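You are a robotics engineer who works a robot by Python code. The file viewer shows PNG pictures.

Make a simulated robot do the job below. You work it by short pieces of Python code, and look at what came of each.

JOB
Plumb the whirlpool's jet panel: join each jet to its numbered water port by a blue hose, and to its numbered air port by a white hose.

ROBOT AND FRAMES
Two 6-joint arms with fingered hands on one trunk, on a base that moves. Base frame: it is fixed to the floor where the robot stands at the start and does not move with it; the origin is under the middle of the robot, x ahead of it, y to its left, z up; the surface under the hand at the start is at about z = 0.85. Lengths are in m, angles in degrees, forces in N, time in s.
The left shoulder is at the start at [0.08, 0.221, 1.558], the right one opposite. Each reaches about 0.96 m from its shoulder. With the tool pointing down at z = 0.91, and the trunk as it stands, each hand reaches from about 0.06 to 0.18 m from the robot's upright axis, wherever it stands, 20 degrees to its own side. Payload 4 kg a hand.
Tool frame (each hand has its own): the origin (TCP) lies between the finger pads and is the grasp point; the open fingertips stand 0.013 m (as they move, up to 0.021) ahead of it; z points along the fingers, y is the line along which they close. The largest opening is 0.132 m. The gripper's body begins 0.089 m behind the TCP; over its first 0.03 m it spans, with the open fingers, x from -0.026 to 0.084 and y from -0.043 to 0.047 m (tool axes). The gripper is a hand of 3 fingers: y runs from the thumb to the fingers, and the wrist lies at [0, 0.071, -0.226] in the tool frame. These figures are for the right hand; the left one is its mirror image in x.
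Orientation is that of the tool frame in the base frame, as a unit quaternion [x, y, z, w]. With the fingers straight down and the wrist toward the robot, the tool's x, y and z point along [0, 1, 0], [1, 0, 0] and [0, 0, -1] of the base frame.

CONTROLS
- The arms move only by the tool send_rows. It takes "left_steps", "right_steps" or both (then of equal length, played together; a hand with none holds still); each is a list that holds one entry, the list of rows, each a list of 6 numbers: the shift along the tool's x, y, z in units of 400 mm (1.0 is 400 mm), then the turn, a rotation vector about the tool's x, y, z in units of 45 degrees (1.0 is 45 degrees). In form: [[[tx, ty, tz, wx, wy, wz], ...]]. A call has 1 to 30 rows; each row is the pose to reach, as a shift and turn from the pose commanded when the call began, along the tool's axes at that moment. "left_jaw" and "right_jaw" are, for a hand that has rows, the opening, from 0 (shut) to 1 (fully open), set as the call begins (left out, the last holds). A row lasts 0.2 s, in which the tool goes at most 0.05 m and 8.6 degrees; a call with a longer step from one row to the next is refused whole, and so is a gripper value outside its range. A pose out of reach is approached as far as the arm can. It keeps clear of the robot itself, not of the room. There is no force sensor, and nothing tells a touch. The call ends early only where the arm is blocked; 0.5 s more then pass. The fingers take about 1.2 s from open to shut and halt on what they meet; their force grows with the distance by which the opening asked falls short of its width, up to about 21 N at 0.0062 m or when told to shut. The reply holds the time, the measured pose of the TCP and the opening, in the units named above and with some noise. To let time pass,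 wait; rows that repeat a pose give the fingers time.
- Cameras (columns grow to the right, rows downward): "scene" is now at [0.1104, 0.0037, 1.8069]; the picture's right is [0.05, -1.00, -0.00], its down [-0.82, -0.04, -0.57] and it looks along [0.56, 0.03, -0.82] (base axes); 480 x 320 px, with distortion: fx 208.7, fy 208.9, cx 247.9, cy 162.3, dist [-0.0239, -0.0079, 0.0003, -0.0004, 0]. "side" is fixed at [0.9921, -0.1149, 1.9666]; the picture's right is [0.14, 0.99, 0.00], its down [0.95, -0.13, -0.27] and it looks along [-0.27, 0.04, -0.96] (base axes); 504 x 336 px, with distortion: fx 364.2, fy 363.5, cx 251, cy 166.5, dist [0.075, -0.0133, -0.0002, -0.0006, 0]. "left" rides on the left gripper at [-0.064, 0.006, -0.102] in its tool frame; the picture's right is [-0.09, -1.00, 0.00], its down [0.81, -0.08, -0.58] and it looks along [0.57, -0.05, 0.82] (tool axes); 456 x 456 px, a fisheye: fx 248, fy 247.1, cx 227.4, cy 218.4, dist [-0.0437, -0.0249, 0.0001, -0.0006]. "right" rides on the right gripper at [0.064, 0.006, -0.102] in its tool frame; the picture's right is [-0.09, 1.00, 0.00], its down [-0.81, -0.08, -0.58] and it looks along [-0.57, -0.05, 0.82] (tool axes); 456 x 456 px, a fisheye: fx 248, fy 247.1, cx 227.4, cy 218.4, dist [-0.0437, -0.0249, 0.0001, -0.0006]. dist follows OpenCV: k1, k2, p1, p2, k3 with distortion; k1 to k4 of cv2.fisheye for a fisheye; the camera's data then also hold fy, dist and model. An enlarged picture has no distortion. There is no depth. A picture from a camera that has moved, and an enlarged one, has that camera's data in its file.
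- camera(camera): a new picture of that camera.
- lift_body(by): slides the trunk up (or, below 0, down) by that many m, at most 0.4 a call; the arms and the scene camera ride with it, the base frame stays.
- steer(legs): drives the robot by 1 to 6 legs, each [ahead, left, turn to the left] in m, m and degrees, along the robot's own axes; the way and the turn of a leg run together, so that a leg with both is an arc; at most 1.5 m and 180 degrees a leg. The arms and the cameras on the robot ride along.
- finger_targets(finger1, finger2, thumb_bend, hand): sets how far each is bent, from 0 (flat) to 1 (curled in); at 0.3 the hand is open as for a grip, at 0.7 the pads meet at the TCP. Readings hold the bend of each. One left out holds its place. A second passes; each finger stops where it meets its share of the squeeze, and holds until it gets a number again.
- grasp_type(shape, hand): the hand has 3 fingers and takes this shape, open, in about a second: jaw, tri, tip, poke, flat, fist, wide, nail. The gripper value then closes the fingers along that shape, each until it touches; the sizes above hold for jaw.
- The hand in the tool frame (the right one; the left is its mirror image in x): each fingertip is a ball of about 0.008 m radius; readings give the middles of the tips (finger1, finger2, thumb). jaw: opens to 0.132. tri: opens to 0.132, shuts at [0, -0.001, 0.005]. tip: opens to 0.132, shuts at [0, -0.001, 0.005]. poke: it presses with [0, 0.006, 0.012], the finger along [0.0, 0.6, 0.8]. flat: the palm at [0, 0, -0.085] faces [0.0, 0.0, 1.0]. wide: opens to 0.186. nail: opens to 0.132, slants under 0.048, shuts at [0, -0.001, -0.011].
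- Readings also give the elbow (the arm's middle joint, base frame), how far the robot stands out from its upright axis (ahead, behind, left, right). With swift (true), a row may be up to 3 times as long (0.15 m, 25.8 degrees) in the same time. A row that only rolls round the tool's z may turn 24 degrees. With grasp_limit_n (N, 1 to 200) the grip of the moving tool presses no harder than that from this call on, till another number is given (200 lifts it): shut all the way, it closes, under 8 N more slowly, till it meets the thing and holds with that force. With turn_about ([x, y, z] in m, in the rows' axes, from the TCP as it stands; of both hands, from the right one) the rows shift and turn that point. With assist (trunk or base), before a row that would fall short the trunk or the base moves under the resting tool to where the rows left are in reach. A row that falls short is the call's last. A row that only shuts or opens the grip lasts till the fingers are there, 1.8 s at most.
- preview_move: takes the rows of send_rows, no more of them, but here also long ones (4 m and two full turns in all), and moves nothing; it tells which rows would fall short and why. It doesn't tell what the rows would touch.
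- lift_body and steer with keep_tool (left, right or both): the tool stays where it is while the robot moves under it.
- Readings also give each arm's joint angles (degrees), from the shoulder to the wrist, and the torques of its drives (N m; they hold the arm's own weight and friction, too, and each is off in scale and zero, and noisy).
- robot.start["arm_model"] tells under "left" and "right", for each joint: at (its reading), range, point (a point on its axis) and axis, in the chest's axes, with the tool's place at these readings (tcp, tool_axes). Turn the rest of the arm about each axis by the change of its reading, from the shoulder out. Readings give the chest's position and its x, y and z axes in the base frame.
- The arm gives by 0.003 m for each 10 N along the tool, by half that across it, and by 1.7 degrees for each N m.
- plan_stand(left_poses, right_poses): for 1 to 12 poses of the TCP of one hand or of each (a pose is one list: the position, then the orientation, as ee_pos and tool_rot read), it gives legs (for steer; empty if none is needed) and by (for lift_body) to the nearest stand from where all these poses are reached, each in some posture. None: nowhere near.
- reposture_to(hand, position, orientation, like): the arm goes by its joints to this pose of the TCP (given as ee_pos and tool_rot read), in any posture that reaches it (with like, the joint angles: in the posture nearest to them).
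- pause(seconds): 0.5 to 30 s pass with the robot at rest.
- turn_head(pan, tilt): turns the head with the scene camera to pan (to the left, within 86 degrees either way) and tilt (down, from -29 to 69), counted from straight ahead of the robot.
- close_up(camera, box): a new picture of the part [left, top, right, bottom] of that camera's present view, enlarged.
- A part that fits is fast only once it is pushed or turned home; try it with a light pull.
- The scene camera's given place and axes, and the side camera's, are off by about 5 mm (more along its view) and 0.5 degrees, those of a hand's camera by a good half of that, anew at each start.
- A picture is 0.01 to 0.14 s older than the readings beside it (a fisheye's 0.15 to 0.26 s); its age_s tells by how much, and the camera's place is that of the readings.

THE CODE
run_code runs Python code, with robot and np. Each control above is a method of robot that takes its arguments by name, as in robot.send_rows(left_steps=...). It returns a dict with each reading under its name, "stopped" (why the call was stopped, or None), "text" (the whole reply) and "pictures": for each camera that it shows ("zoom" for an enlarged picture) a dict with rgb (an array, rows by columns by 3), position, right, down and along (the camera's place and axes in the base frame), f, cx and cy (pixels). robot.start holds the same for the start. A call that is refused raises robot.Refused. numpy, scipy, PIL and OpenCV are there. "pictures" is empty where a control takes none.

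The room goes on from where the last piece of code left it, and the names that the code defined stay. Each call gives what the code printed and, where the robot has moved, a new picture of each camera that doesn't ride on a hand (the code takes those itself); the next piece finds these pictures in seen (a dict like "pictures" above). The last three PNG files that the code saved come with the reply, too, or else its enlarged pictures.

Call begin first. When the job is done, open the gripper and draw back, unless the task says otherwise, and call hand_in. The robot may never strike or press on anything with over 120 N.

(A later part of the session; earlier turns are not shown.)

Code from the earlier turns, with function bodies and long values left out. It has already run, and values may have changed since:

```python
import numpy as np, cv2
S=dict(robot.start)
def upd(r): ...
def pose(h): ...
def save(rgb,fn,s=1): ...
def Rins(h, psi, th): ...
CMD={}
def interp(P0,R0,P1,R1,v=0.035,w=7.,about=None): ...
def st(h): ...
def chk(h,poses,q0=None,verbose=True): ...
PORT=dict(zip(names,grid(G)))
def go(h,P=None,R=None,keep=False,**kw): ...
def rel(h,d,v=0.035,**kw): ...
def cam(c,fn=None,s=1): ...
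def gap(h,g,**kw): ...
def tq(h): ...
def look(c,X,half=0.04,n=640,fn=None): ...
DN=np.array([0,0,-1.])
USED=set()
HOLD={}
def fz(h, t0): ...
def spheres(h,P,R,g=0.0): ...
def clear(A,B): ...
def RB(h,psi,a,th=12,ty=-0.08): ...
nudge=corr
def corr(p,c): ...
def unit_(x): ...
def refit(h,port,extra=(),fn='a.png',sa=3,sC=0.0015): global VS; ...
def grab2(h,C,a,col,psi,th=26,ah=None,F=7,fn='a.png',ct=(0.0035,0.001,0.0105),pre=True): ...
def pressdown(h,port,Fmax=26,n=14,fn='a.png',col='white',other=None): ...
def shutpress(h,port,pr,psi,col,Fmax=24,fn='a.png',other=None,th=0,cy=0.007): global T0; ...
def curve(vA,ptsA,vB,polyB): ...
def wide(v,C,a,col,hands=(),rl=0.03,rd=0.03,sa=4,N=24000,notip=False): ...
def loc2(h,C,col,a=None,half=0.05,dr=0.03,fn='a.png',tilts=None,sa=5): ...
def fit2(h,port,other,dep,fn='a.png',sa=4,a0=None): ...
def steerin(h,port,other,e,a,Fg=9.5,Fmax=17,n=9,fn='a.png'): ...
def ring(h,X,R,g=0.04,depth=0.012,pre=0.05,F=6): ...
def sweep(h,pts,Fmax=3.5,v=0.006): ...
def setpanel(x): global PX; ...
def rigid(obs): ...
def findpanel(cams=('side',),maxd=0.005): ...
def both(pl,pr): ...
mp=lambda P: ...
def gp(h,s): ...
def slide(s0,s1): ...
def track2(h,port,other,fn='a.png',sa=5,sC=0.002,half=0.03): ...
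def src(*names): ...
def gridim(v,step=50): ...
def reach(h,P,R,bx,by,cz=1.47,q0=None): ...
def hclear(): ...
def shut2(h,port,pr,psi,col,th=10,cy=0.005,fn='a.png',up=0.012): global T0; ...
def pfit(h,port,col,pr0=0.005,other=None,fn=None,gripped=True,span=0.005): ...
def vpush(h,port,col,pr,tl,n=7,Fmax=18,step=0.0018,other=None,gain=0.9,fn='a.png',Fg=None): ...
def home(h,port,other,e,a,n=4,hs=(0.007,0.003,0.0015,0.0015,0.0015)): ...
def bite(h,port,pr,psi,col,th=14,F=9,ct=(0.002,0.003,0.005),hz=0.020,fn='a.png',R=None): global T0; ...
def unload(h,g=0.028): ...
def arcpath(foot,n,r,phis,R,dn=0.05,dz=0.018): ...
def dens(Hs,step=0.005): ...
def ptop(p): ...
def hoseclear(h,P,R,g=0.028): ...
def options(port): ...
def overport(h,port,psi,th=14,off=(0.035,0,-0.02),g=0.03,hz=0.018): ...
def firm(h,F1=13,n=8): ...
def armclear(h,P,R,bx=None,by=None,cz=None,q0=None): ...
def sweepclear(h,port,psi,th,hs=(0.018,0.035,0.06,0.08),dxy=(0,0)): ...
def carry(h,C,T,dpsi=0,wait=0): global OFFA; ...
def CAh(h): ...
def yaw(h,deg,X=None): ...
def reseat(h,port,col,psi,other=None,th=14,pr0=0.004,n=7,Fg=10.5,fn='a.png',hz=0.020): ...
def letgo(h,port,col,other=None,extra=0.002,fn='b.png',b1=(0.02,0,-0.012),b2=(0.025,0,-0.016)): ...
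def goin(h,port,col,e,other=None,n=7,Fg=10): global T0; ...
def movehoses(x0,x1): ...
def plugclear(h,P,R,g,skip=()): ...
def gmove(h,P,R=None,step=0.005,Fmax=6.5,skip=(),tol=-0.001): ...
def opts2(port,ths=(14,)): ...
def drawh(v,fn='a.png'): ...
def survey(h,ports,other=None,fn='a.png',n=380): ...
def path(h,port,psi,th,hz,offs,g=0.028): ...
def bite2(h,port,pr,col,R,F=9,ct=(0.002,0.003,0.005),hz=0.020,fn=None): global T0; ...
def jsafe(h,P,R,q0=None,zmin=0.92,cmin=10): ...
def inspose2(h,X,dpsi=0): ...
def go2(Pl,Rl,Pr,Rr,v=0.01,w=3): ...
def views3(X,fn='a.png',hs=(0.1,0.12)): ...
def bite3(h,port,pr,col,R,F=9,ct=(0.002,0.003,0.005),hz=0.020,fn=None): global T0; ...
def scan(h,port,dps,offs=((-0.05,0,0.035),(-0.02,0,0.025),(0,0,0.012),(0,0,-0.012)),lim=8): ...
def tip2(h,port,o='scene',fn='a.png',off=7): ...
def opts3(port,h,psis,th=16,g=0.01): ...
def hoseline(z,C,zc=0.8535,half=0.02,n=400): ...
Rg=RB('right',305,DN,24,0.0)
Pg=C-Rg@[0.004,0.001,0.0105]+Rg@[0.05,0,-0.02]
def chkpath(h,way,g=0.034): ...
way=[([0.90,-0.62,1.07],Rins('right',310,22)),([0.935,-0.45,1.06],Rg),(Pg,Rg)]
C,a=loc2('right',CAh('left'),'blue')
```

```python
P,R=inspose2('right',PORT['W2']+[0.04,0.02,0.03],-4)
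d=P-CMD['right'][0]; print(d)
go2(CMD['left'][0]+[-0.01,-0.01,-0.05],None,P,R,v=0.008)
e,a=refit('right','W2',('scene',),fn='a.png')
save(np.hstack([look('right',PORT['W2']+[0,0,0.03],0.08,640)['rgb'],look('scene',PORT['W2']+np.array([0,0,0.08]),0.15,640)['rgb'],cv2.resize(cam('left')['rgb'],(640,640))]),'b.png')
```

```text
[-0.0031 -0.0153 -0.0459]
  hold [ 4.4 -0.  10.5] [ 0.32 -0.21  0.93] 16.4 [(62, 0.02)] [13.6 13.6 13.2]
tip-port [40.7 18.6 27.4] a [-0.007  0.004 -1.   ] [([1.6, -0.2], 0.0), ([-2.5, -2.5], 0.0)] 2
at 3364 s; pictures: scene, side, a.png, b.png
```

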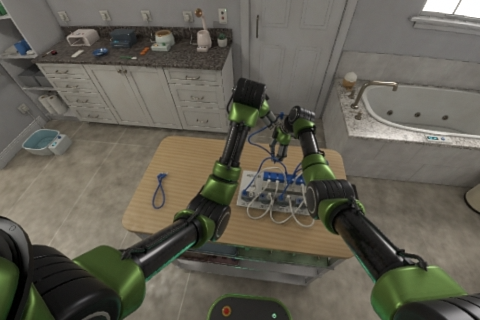

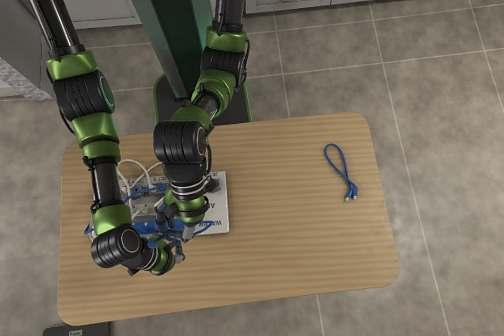

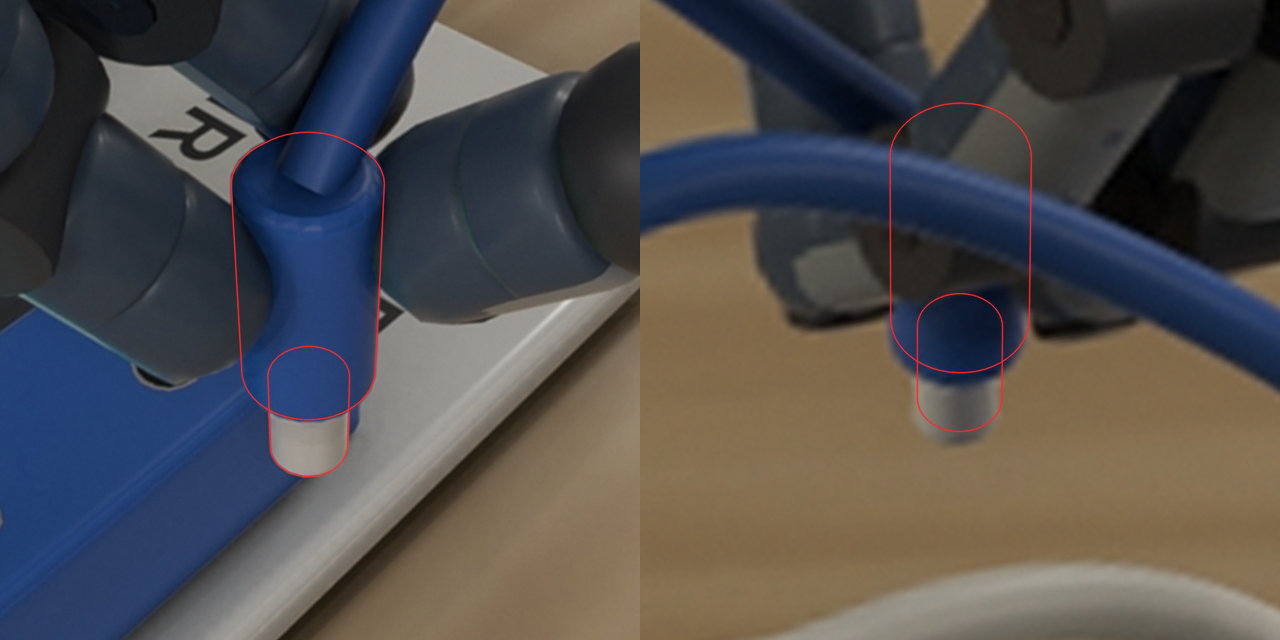

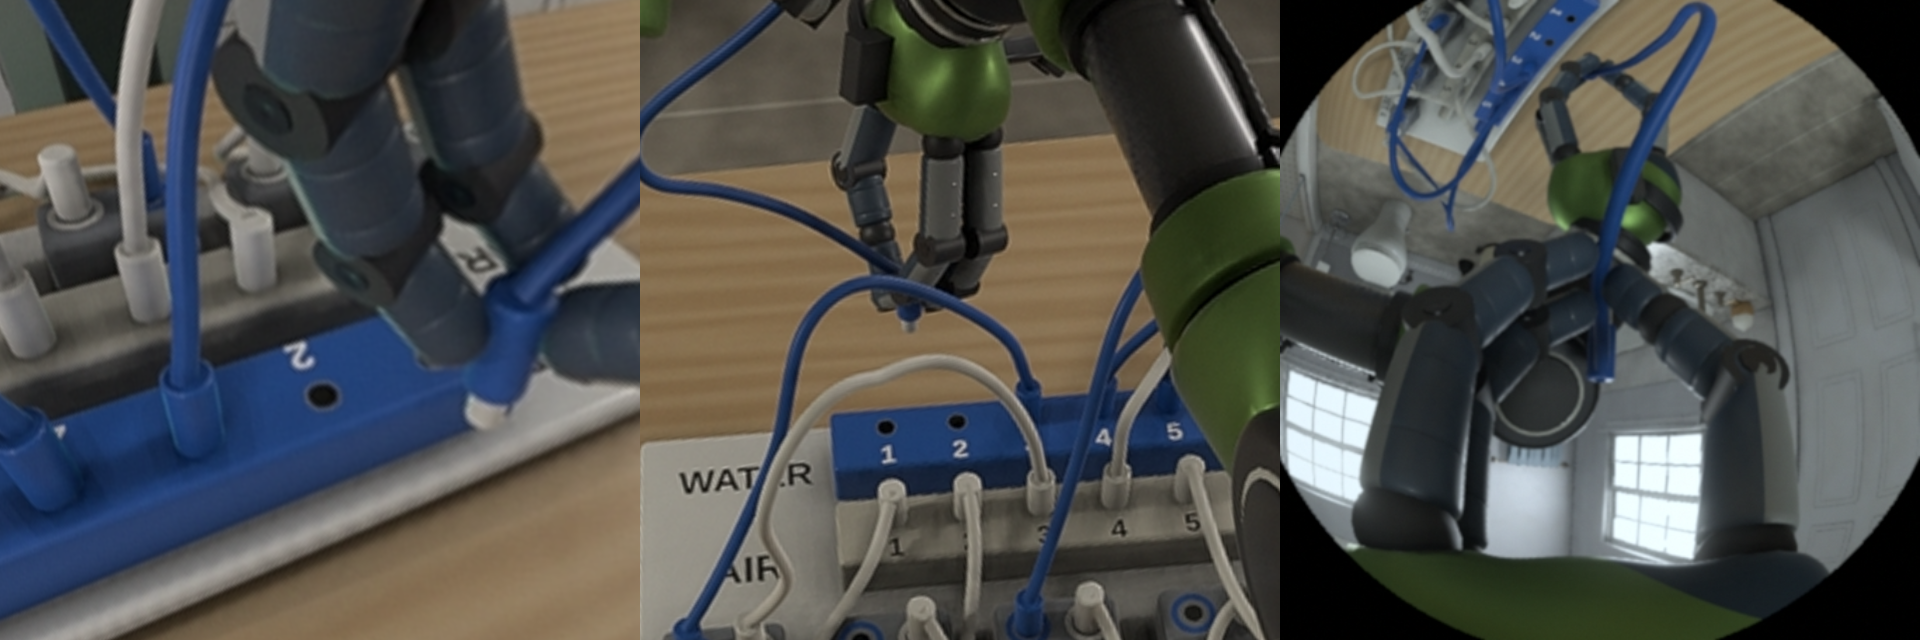

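```python
rel('left',[-0.015,-0.008,-0.015],v=0.005)
Ta=tq('right')
P,R=inspose2('right',PORT['W2']+[0.02,0.008,0.02],-2); gmove('right',P,R,step=0.005); print(fz('right',Ta))
v1=look('scene',PORT['W2']+np.array([0,0,0.06]),0.12,640)
P,R=inspose2('right',PORT['W2']+[0.0,0.001,0.013],0); gmove('right',P,R,step=0.004); print(fz('right',Ta))
e,a=refit('right','W2',('scene','left'),fn='a.png')
save(np.hstack([look('right',PORT['W2']+[0,0,0.03],0.08,640)['rgb'],v1['rgb'],look('scene',PORT['W2']+np.array([0,0,0.06]),0.12,640)['rgb']]),'b.png')
```

```text
[-0.2 -0.8  2. ]
[ 1.2 -0.4  2.1]
  hold [ 3.9  0.4 11.8] [ 0.31 -0.21  0.93] 14.9 [(60, 0.02)] [13.7 12.8 13.8]
tip-port [-0.4 -1.9 12.6] a [-0.002  0.005 -1.   ] [([0.0, -0.1], 0.76), ([0.2, 0.0], 0.74), ([-0.2, 0.0], 0.81)] 1
at 3374 s; pictures: scene, side, a.png, b.png
```

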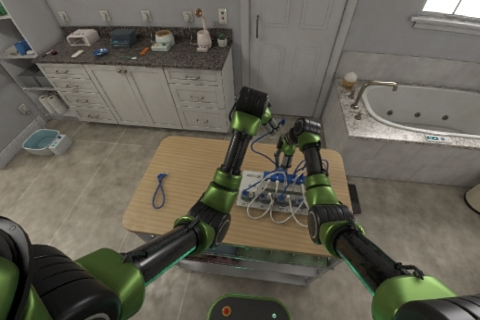

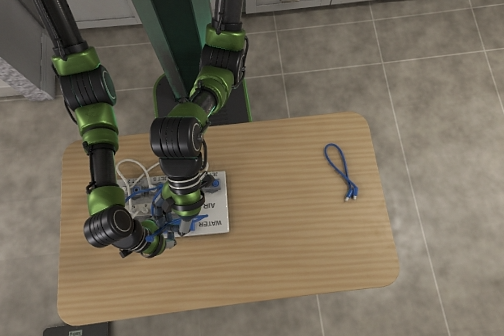

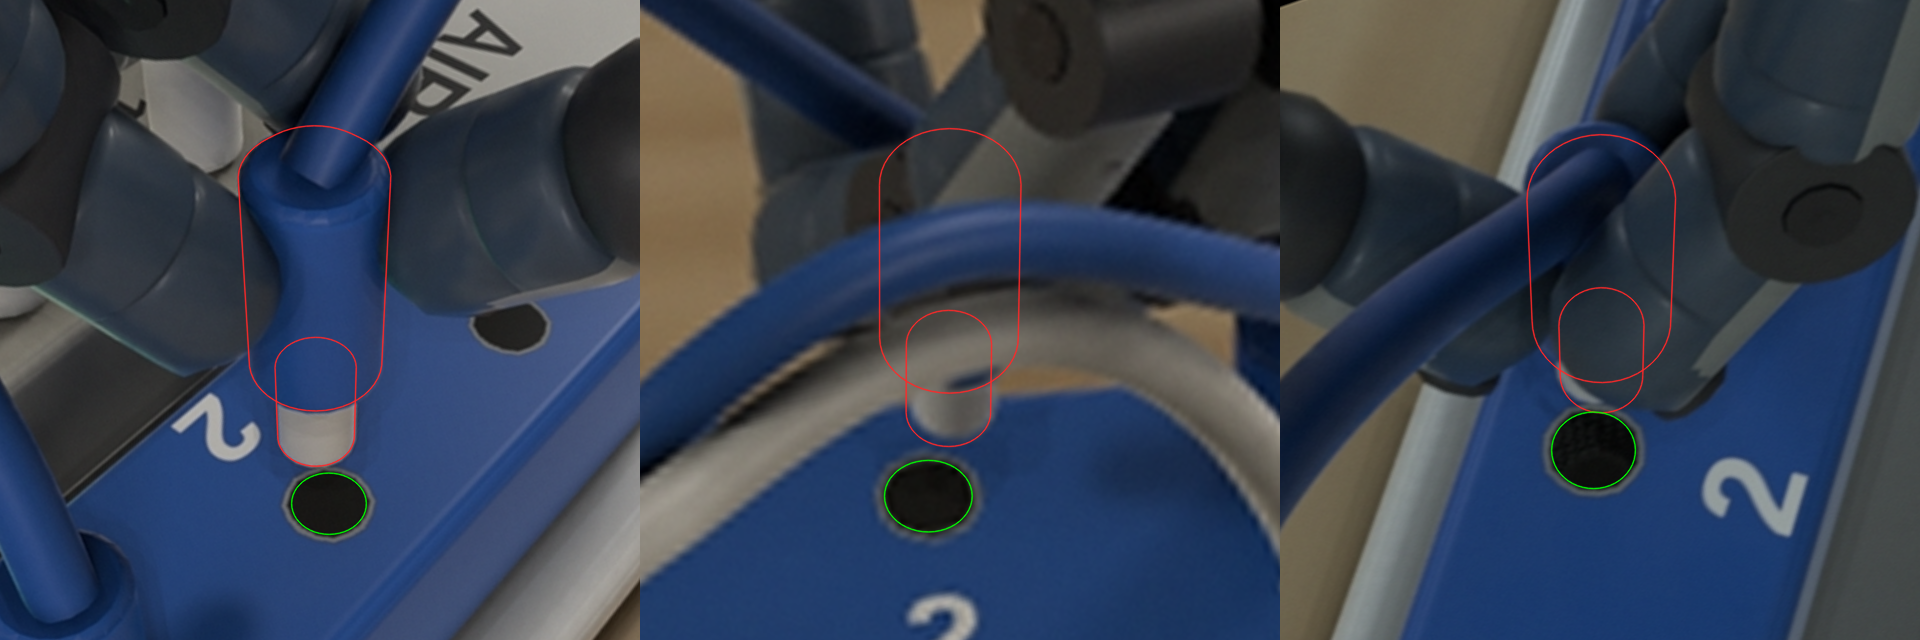

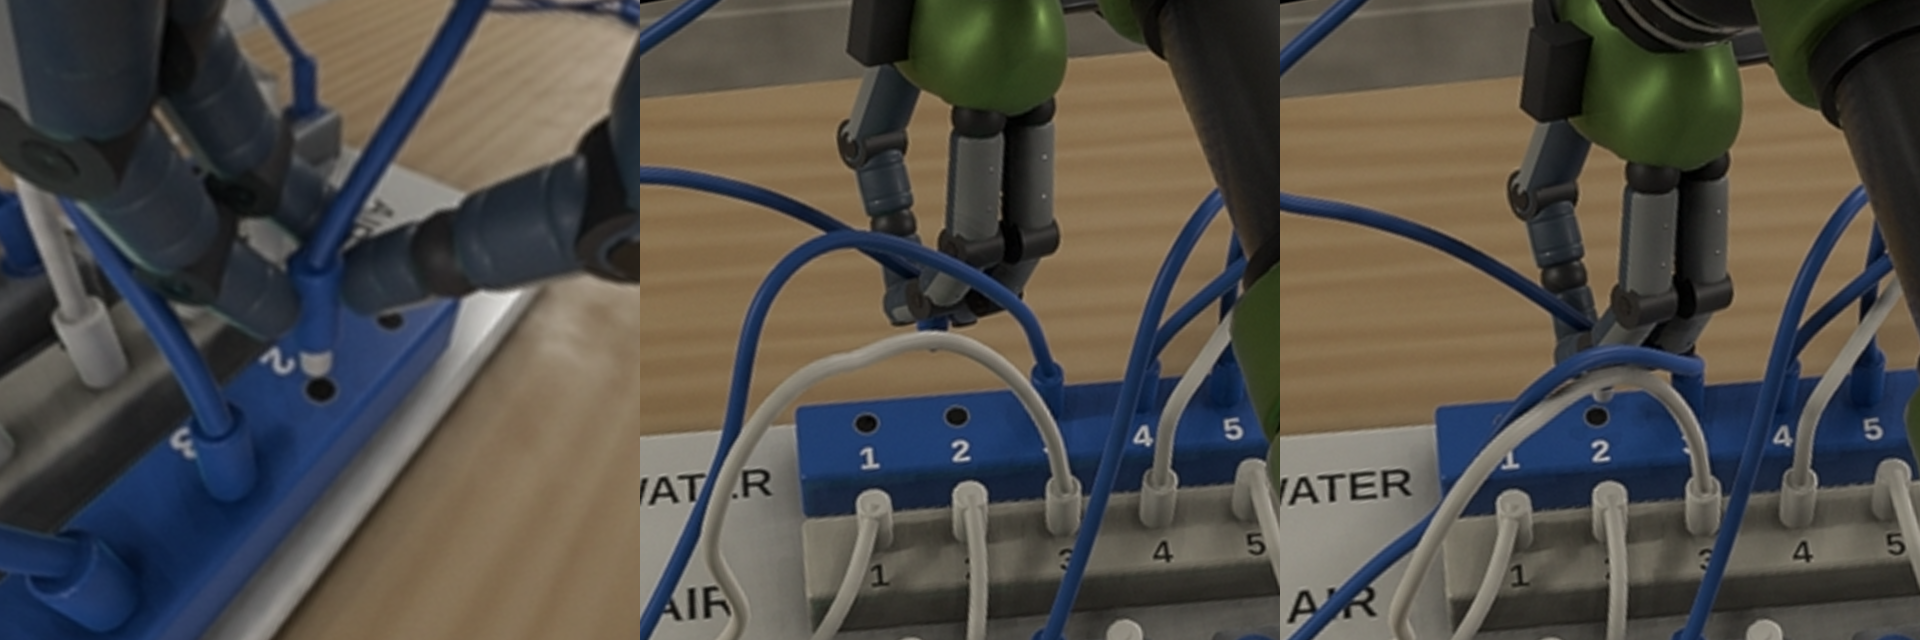

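```python
nudge('right',e,a,0.005,rot=False,gain=0.9); upd(robot.pause(seconds=0.6))
e,a=tip2('right','W2'); print(fz('right',Ta))
```

```text
hold [ 4.8  0.6 12.2] [ 0.33 -0.22  0.92] 14.3 [(63, 0.03)] [13.  13.2 14.2]
tip-port [0.2 0.9 3.9] a [ 0.017 -0.017 -1.   ] [([-0.5, 0.0], 0.51), ([-1.1, 1.9], 0.5)] 1
two-view [ 1.2 -0.3  6. ] [0.14 0.14] [319. 394.] [  79   52 3341]
[ 0.3 -0.6  3.3]
at 3376 s; pictures: scene, side, a.png
```

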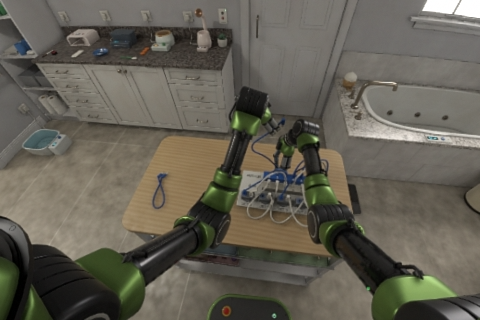

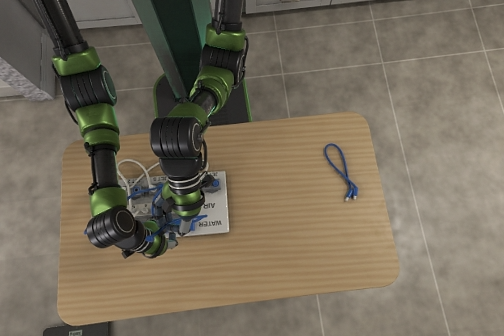

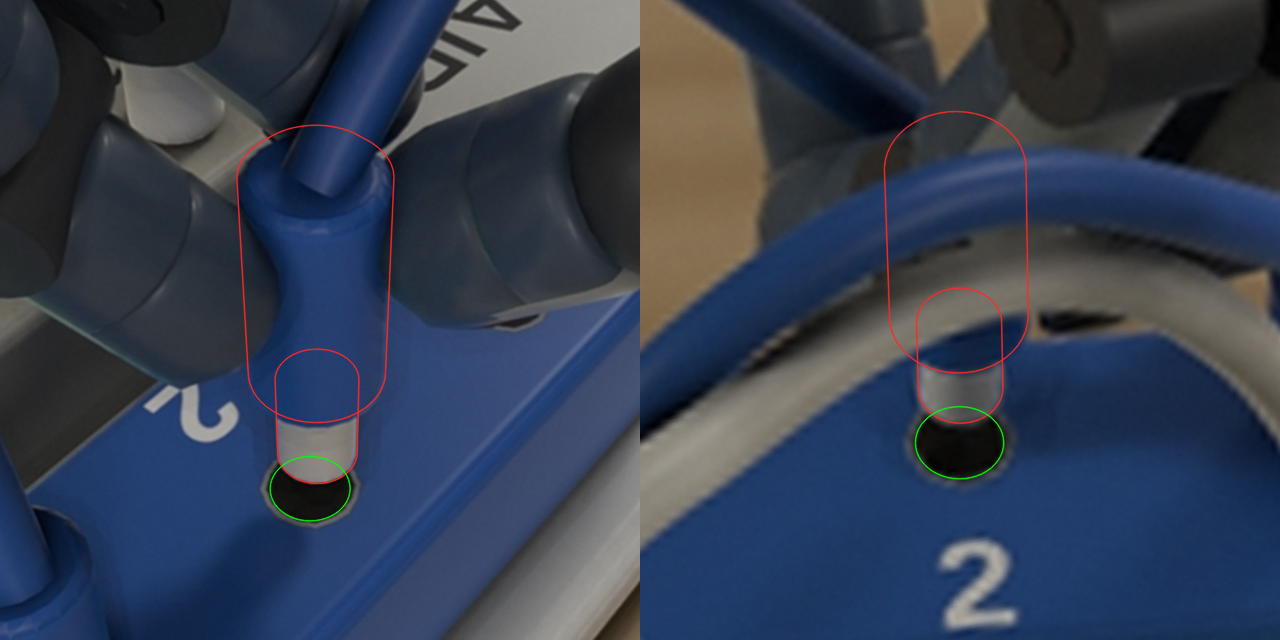

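```python
nudge('right',e,a,0.002,rot=False,gain=0.7); upd(robot.pause(seconds=0.6))
e,a=tip2('right','W2'); print(fz('right',Ta))
```

```text
hold [ 3.7 -0.1 11.5] [ 0.32 -0.22  0.92] 12.8 [(61, 0.02)] [14.1 12.6 13.3]
tip-port [-0.9  0.4  0.7] a [ 0.004 -0.003 -1.   ] [([0.7, 0.0], 0.43), ([-0.9, 1.9], 0.33)] 1
two-view [-0.2 -0.1  2. ] [0.33 0.33] [311. 403.] [  85   49 3026]
[ 0.4 -0.7  4.2]
at 3377 s; pictures: scene, side, a.png
```

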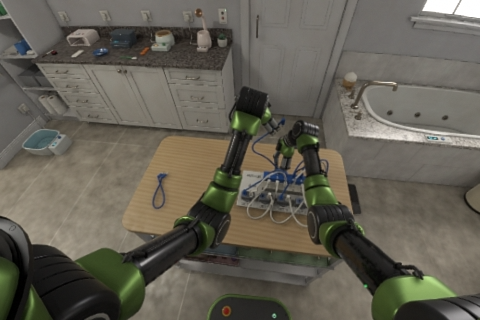

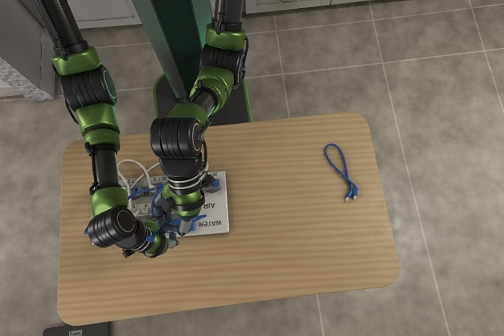

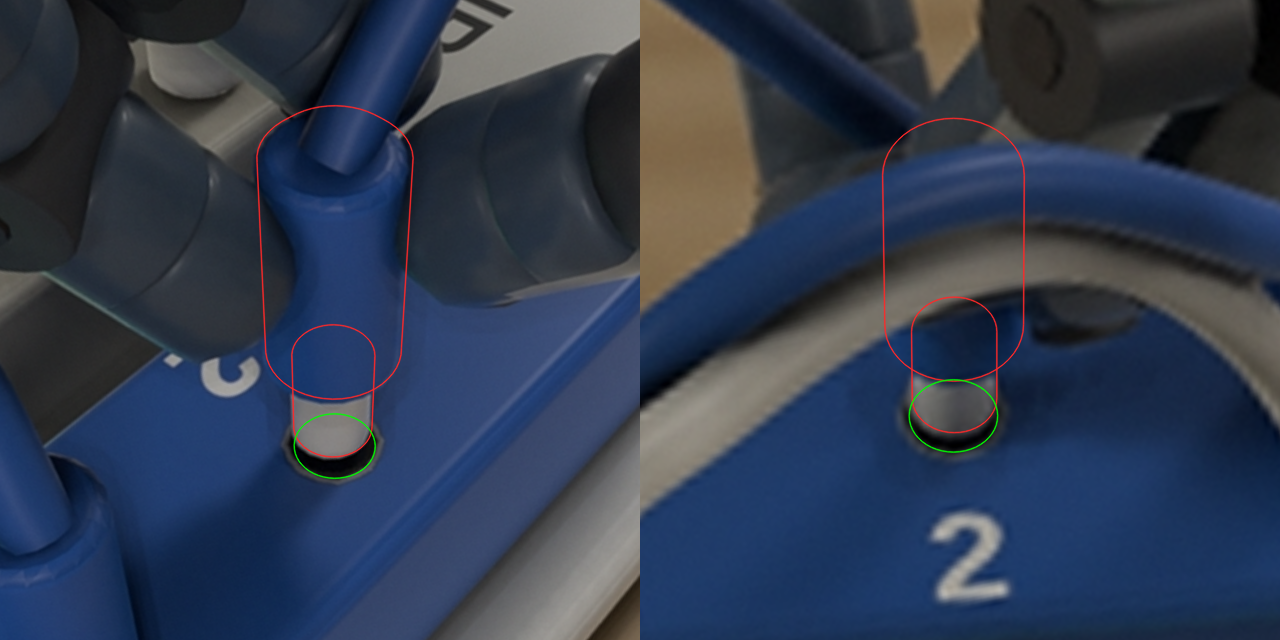

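```python
T0=tq('right'); rel('right',[0,0,-0.0075],v=0.0015); print('F',fz('right',T0))
pr,tl,sc,im,_,_=pfit('right','W2','blue',0.008,None,fn='b.png'); print('entered %.1f'%(pr*1000),tl.round(1),round(sc))
if pr<0.0105: pr,tl=vpush('right','W2','blue',pr,tl,n=6,Fmax=17,step=0.0028,gain=0.6,Fg=11.5)
```

```text
F [-0.7 -0.   3.8]
entered 8.2 [-0.3 -0.5] 4
pr 6.9 lean [-0.1 -3.3] sc 4 F [-1.3 -1.3  5.1] err [ 2.  -1.5  1.3] [[12.0, 12.0, 6.0], [-12.0, 2.0, 3.0], [0.0, -9.0, 2.0]]
pr 5.2 lean [-1.1 -2.2] sc 4 F [-1.2 -1.6  7.5] err [ 1.  -3.8  3.6] [[12.0, 12.0, 6.0], [-12.0, 2.0, 3.0], [0.0, -9.0, 2.0]]
pr 4.1 lean [-3.9 -1.7] sc 2 F [-1.1 -1.7  9.6] err [ 2.7 -3.4  4.3] [[12.0, 12.0, 6.0], [-12.0, 2.0, 3.0], [-0.0, -8.0, 2.0]]
pr 3.4 lean [-0.8  1.3] sc 5 F [-1.1 -1.6 12.1] err [ 2.9 -3.1  7. ] [[12.0, 13.0, 6.0], [-12.0, 2.0, 3.0], [-0.0, -8.0, 2.0]]
pr 3.3 lean [-0.2 -0.5] sc 5 F [-1.2 -2.  12.9] err [ 1.6 -2.1  6.4] [[12.0, 13.0, 6.0], [-12.0, 2.0, 3.0], [-0.0, -7.0, 2.0]]
pr 1.1 lean [ 1.  -3.3] sc 4 F [-1.  -1.9 10.2] err [ 1.7 -2.7  4.4] [[12.0, 13.0, 6.0], [-12.0, 2.0, 3.0], [-0.0, -7.0, 2.0]]
at 3384 s; pictures: scene, side, b.png, a.png
```

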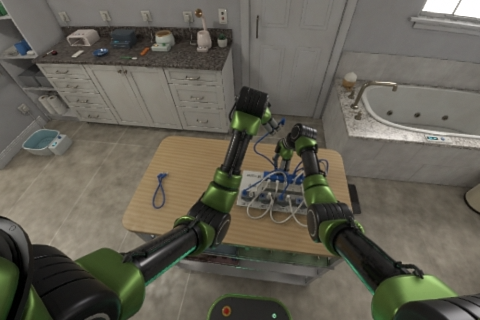

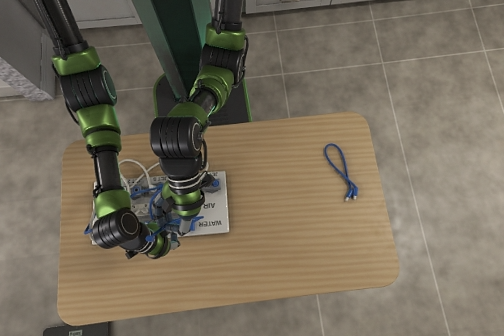

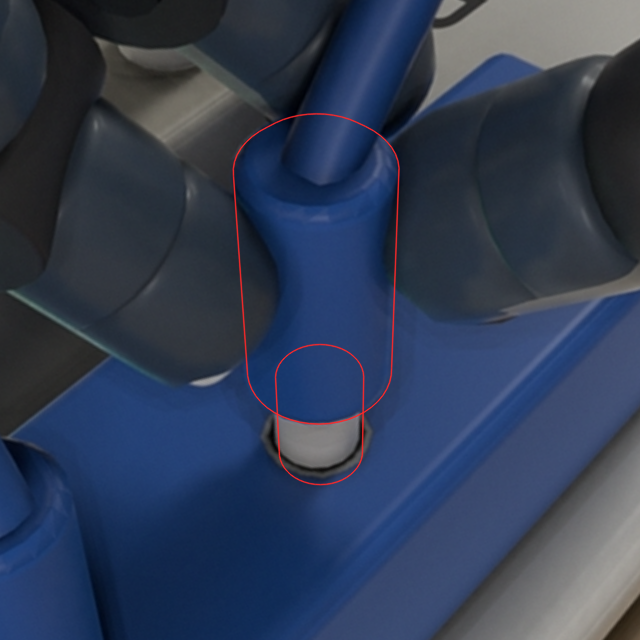

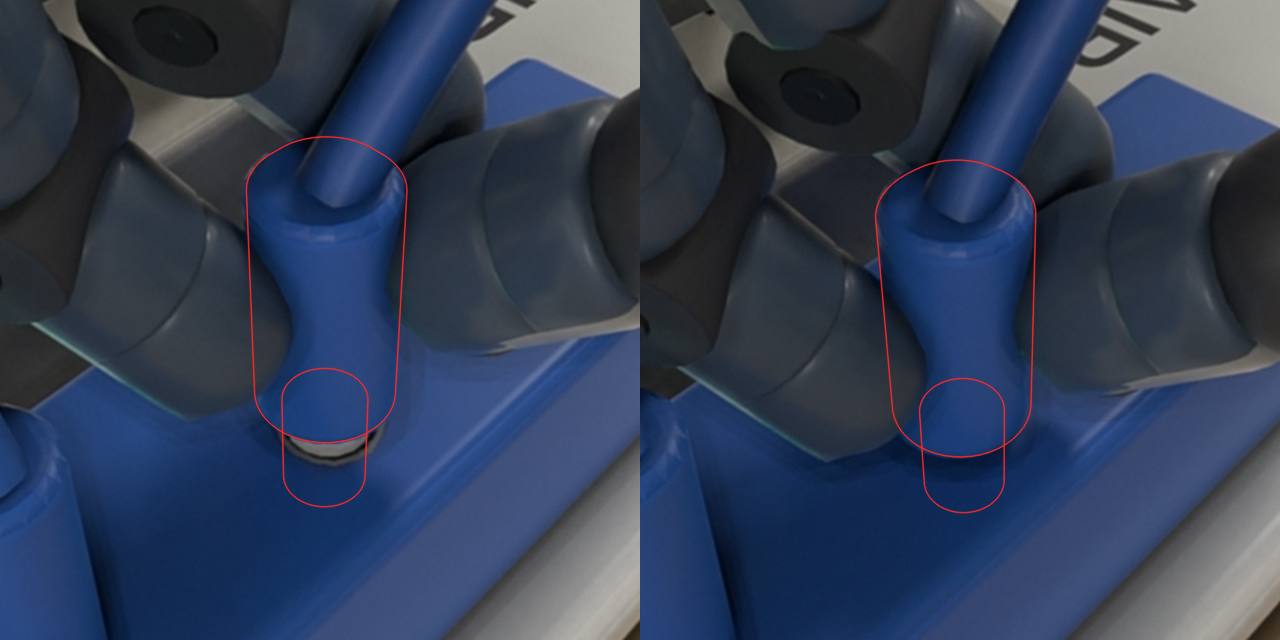

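```python
pr,tl=vpush('right','W2','blue',pr,tl*0,n=2,Fmax=16,step=0.002,gain=0.0)
```

```text
pr 0.4 lean [ 0.2 -3.2] sc 2 F [-0.9 -2.2 11.4] err [ 2.1 -1.7  7.1] [[12.0, 13.0, 6.0], [-12.0, 2.0, 3.0], [-0.0, -7.0, 2.0]]
at 3385 s; pictures: scene, side, a.png
```

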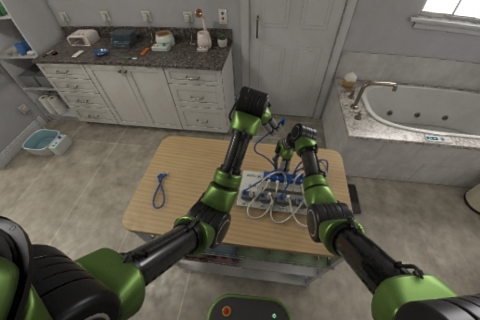

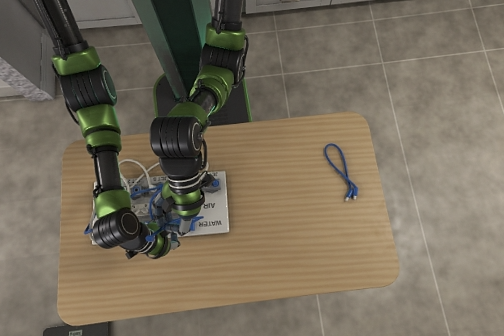

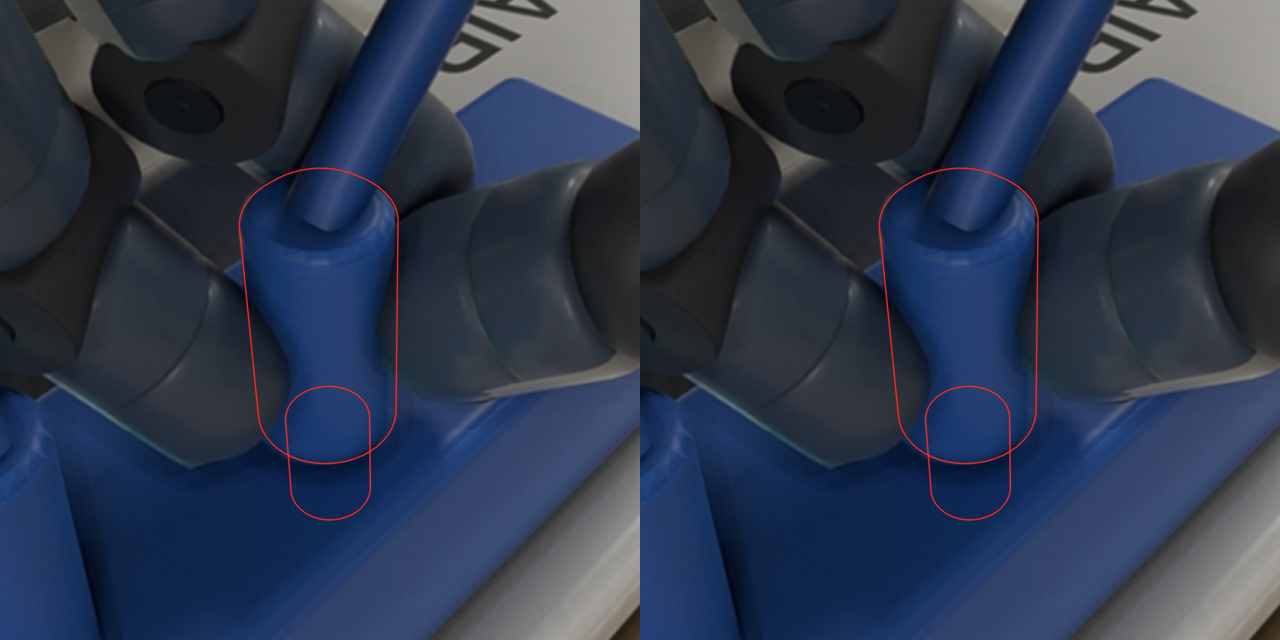

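```python
pr,tl=vpush('right','W2','blue',0.001,tl*0,n=1,Fmax=16,step=0.002,gain=0.0,fn='b.png')
unload('right',0.022); USED.add('W2')
print(pose('right')[0]-PORT['W2'],fz('right',Ta))
P0=CMD['right'][0].copy()
gmove('right',P0+[0.002,0,0.014],step=0.004,skip=('W2',))
survey('right',['W2','W3','W4'],fn='a.png',n=600)
```

```text
pr -0.6 lean [ 0.4 -1.4] sc 5 F [-1.3 -2.2 13.6] err [ 2.9 -1.6  7. ] [[12.0, 13.0, 6.0], [-12.0, 2.0, 3.0], [-0.0, -7.0, 2.0]]
unloaded 1.4 [[12.0, 21.0, 5.0], [-12.0, 19.0, 5.0], [-0.0, -20.0, 4.0]]
[0.0035 0.0049 0.0158] [2.  0.4 2.6]
W2 proud 0.2 [0.1 0.7] 4
W3 proud 2.3 [-1.4 -5.1] 8
W4 proud 0.9 [ 0.9 -2.7] 12
at 3392 s; pictures: scene, side, b.png, a.png
```

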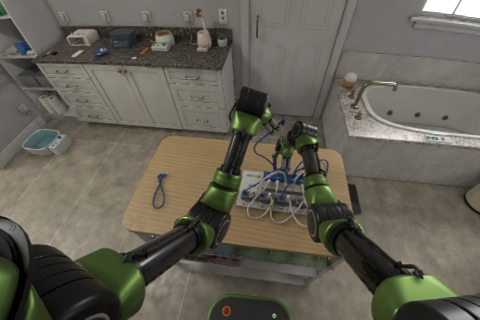

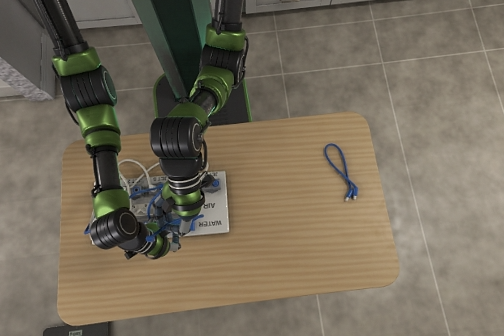

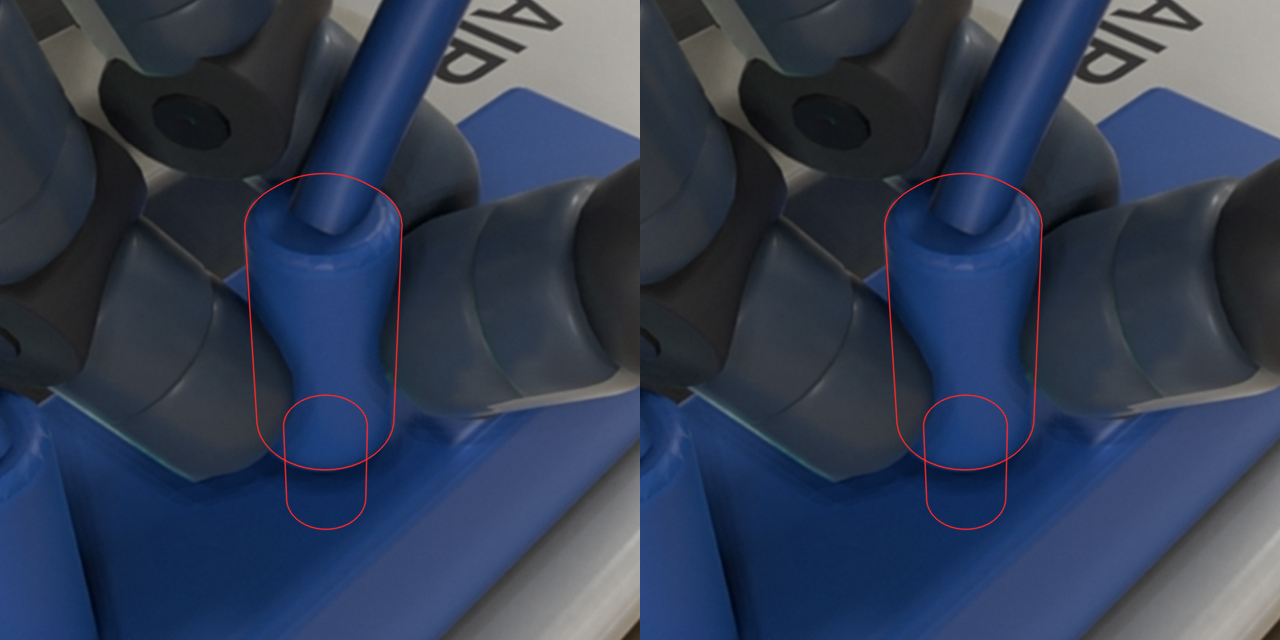

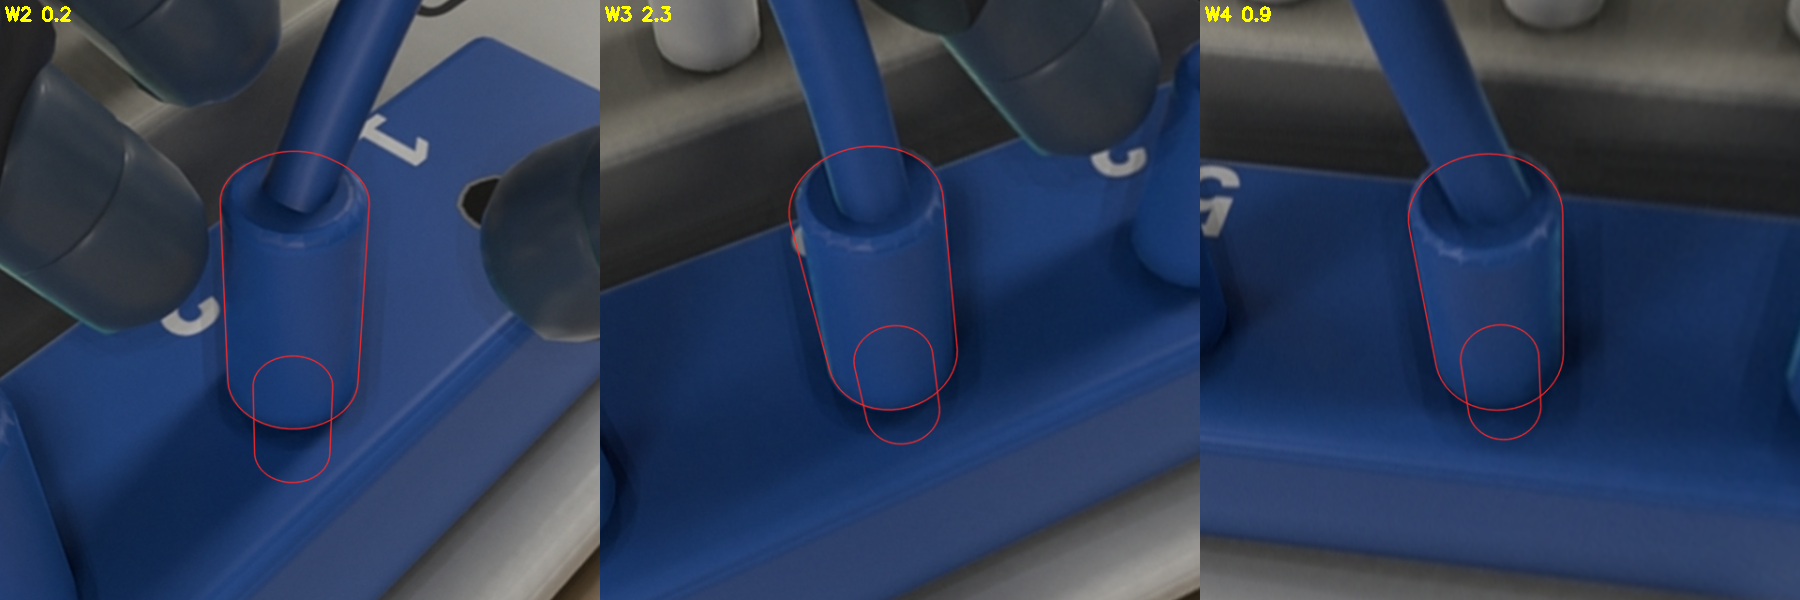

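```python
P0=CMD['right'][0].copy(); Ta=tq('right')
gmove('right',P0+[0.004,-0.003,0.016],step=0.004,skip=('W2',))
v1=look('right',PORT['W2']+[0,0,0.04],0.07,640)
gmove('right',P0+[0.024,-0.018,0.026],step=0.005)
print(fz('right',Ta))
save(np.hstack([v1['rgb'],look('right',PORT['W2']+[0,0,0.04],0.07,640)['rgb'],look('scene',PORT['W2']+np.array([0,0,0.06]),0.12,640)['rgb']]),'b.png')
```

```text
[-1.1 -0.8  0.6]
at 3400 s; pictures: scene, side, b.png
```

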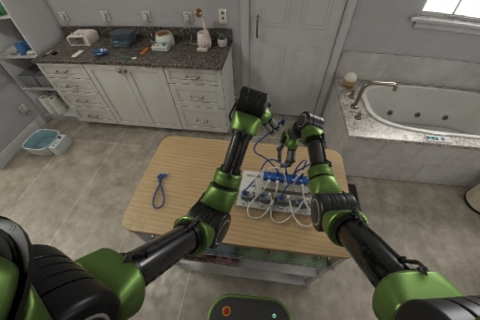

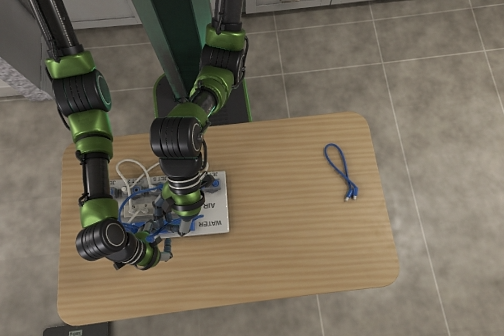

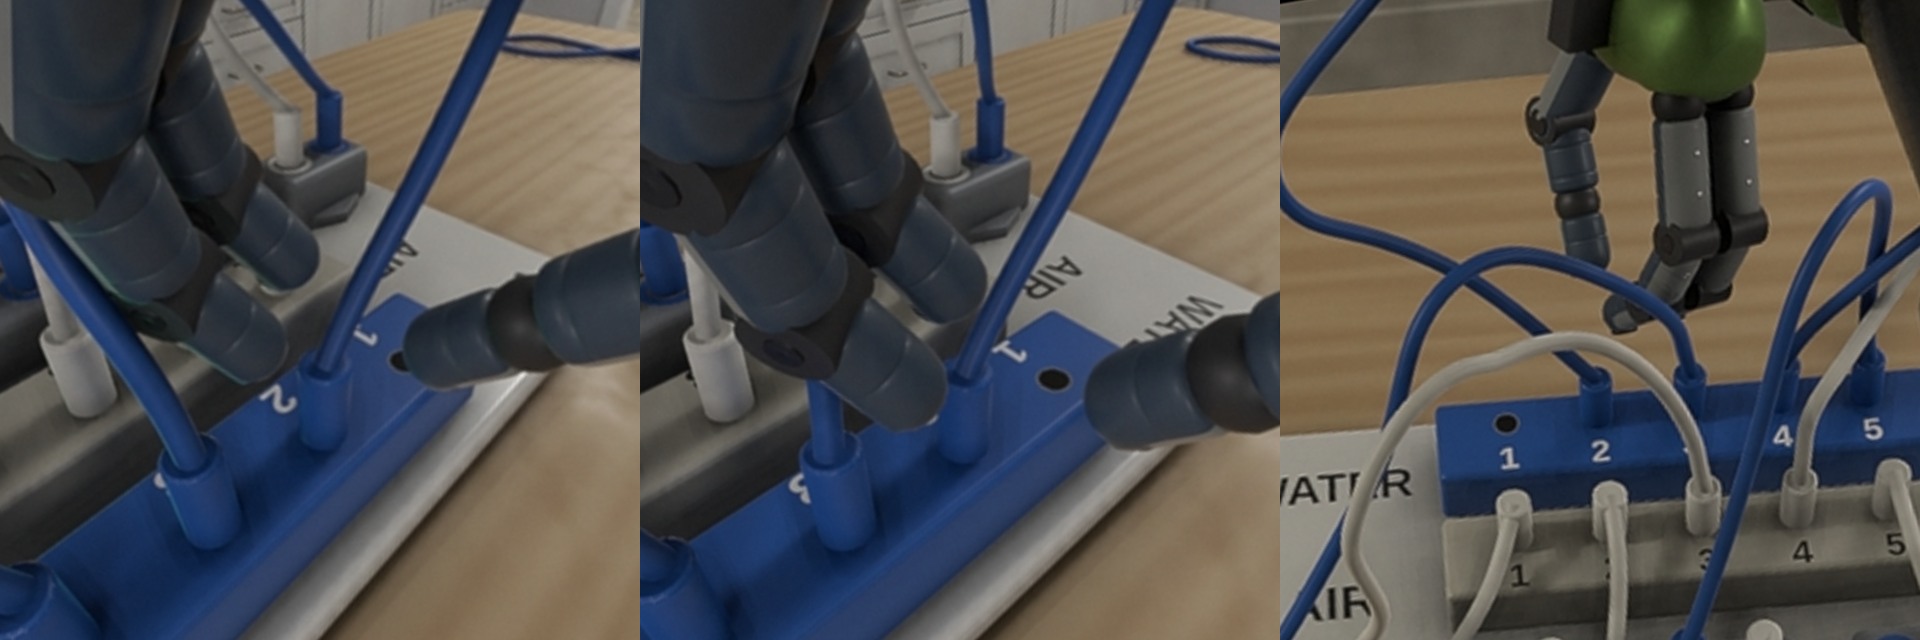

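```python
P0=CMD['right'][0].copy()
gmove('right',P0+[0.04,-0.01,0.0],step=0.008)
print(armclear('right',[0.925,-0.39,0.945],Rins('right',320,28),q0=S['right_joint angles']),hoseclear('right',np.array([0.925,-0.39,0.945]),Rins('right',320,28),0.06))
gap('right',0.05,grasp_limit_n=10)
survey('right',['W2','W3','W4','W5'],fn='a.png',n=480)
```

```text
(array([  4.,  63.,   0.,  10.,  49., -72., 122.]), np.float64(0.0276), 8, {'B4': 103, 'W3': 209, 'W4': 135, 'L5': 232, 'L2': 266, 'L1': 296, 'B5': 114, 'B3': 201}, array([ 0.62, -0.49,  1.29])) {'B4': 34, 'W3': 98, 'W4': 17, 'L5': 90, 'L2': 117, 'L1': 142, 'B5': 30, 'B3': 55, 'plug': 40}
W2 proud -0.7 [ 1.9 -0.8] 4
W3 proud 1.5 [-1.3 -1.9] 3
W4 proud 0.8 [ 0.7 -3.3] 10
W5 proud -0.2 [-0.9  1.3] 7
at 3407 s; pictures: scene, side, a.png
```

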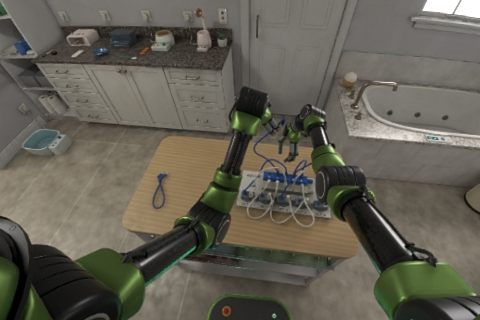

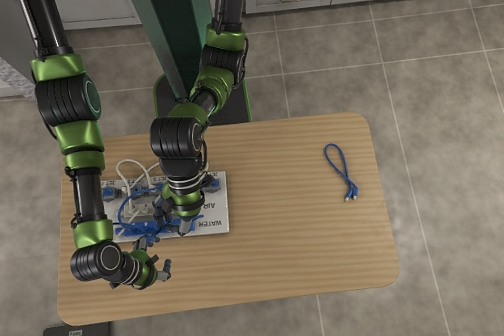

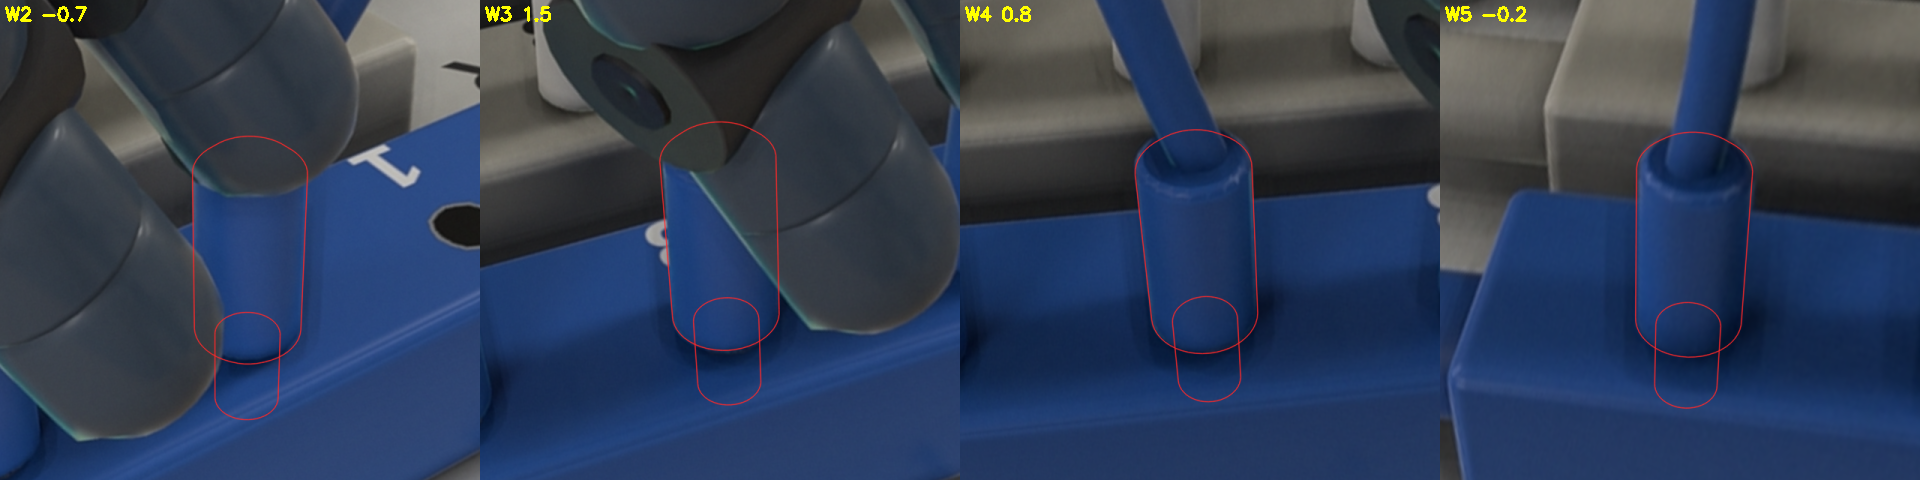

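```python
for psi in (290,300):
  for th in (35,45):
    for P in ([0.925,-0.33,0.905],[0.93,-0.30,0.91]):
        P=np.array(P); R=Rins('right',psi,th); print(psi,th,P,armclear('right',P,R,q0=S['right_joint angles'])[:4],{k:v for k,v in hoseclear('right',P,R,0.06).items() if v<25},(P+R@[0.064,0.006,-0.102]).round(3), round(clear(spheres('right',P,R,0.05),spheres('left',*pose('left'),0)),3))
```

```text
290 35 [ 0.925 -0.33   0.905] (array([  1.,  52.,   0.,  20.,  54., -52., 146.]), np.float64(0.0), 18, {'B4': 32, 'W3': 137, 'W4': 66, 'L5': 154, 'L2': 190, 'L1': 220, 'B5': 38, 'B3': 129}) {'B3': 15, 'plug': 10} [ 0.957 -0.436  0.952] 0.129
290 35 [ 0.93 -0.3   0.91] (array([ -2.,  57.,   0.,  12.,  56., -47., 144.]), np.float64(0.0007), 10, {'B4': 46, 'W3': 125, 'W4': 80, 'L5': 159, 'L2': 188, 'L1': 207, 'B5': 32, 'B3': 112}) {'plug': 16} [ 0.962 -0.406  0.957] 0.102
290 45 [ 0.925 -0.33   0.905] (array([  3.,  56.,   0.,  10.,  65., -54., 139.]), np.float64(0.0204), 8, {'B4': 15, 'W3': 149, 'W4': 43, 'L5': 148, 'L2': 187, 'L1': 229, 'B5': 51, 'B3': 141}) {'B4': 20, 'B3': 15, 'plug': 12} [ 0.96  -0.442  0.932] 0.163
290 45 [ 0.93 -0.3   0.91] (array([  0.,  57.,   0.,   9.,  65., -51., 141.]), np.float64(0.0214), 7, {'B4': 25, 'W3': 133, 'W4': 53, 'L5': 147, 'L2': 189, 'L1': 213, 'B5': 35, 'B3': 123}) {'plug': 16} [ 0.965 -0.412  0.937] 0.138
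300 35 [ 0.925 -0.33   0.905] (array([  1.,  59.,   0.,   8.,  57., -55., 134.]), np.float64(0.0213), 6, {'B4': 46, 'W3': 150, 'W4': 75, 'L5': 169, 'L2': 209, 'L1': 231, 'B5': 53, 'B3': 139}) {'B3': 17, 'plug': 14} [ 0.975 -0.429  0.952] 0.135
300 35 [ 0.93 -0.3   0.91] (array([ -2.,  61.,   0.,   6.,  57., -52., 135.]), np.float64(0.0232), 4, {'B4': 59, 'W3': 138, 'W4': 88, 'L5': 172, 'L2': 200, 'L1': 219, 'B5': 47, 'B3': 124}) {'plug': 17} [ 0.98  -0.399  0.957] 0.11
300 45 [ 0.925 -0.33   0.905] (array([  3.,  59.,   0.,   5.,  63., -60., 134.]), np.float64(0.0423), 3, {'B4': 32, 'W3': 159, 'W4': 59, 'L5': 163, 'L2': 204, 'L1': 239, 'B5': 61, 'B3': 150}) {'B3': 18, 'plug': 15} [ 0.978 -0.435  0.932] 0.168
300 45 [ 0.93 -0.3   0.91] (array([  0.,  60.,   0.,   4.,  64., -57., 135.]), np.float64(0.0434), 2, {'B4': 42, 'W3': 145, 'W4': 68, 'L5': 163, 'L2': 203, 'L1': 224, 'B5': 48, 'B3': 133}) {'plug': 18} [ 0.983 -0.405  0.937] 0.146
at 3407 s; pictures: none, as the robot has not moved
```

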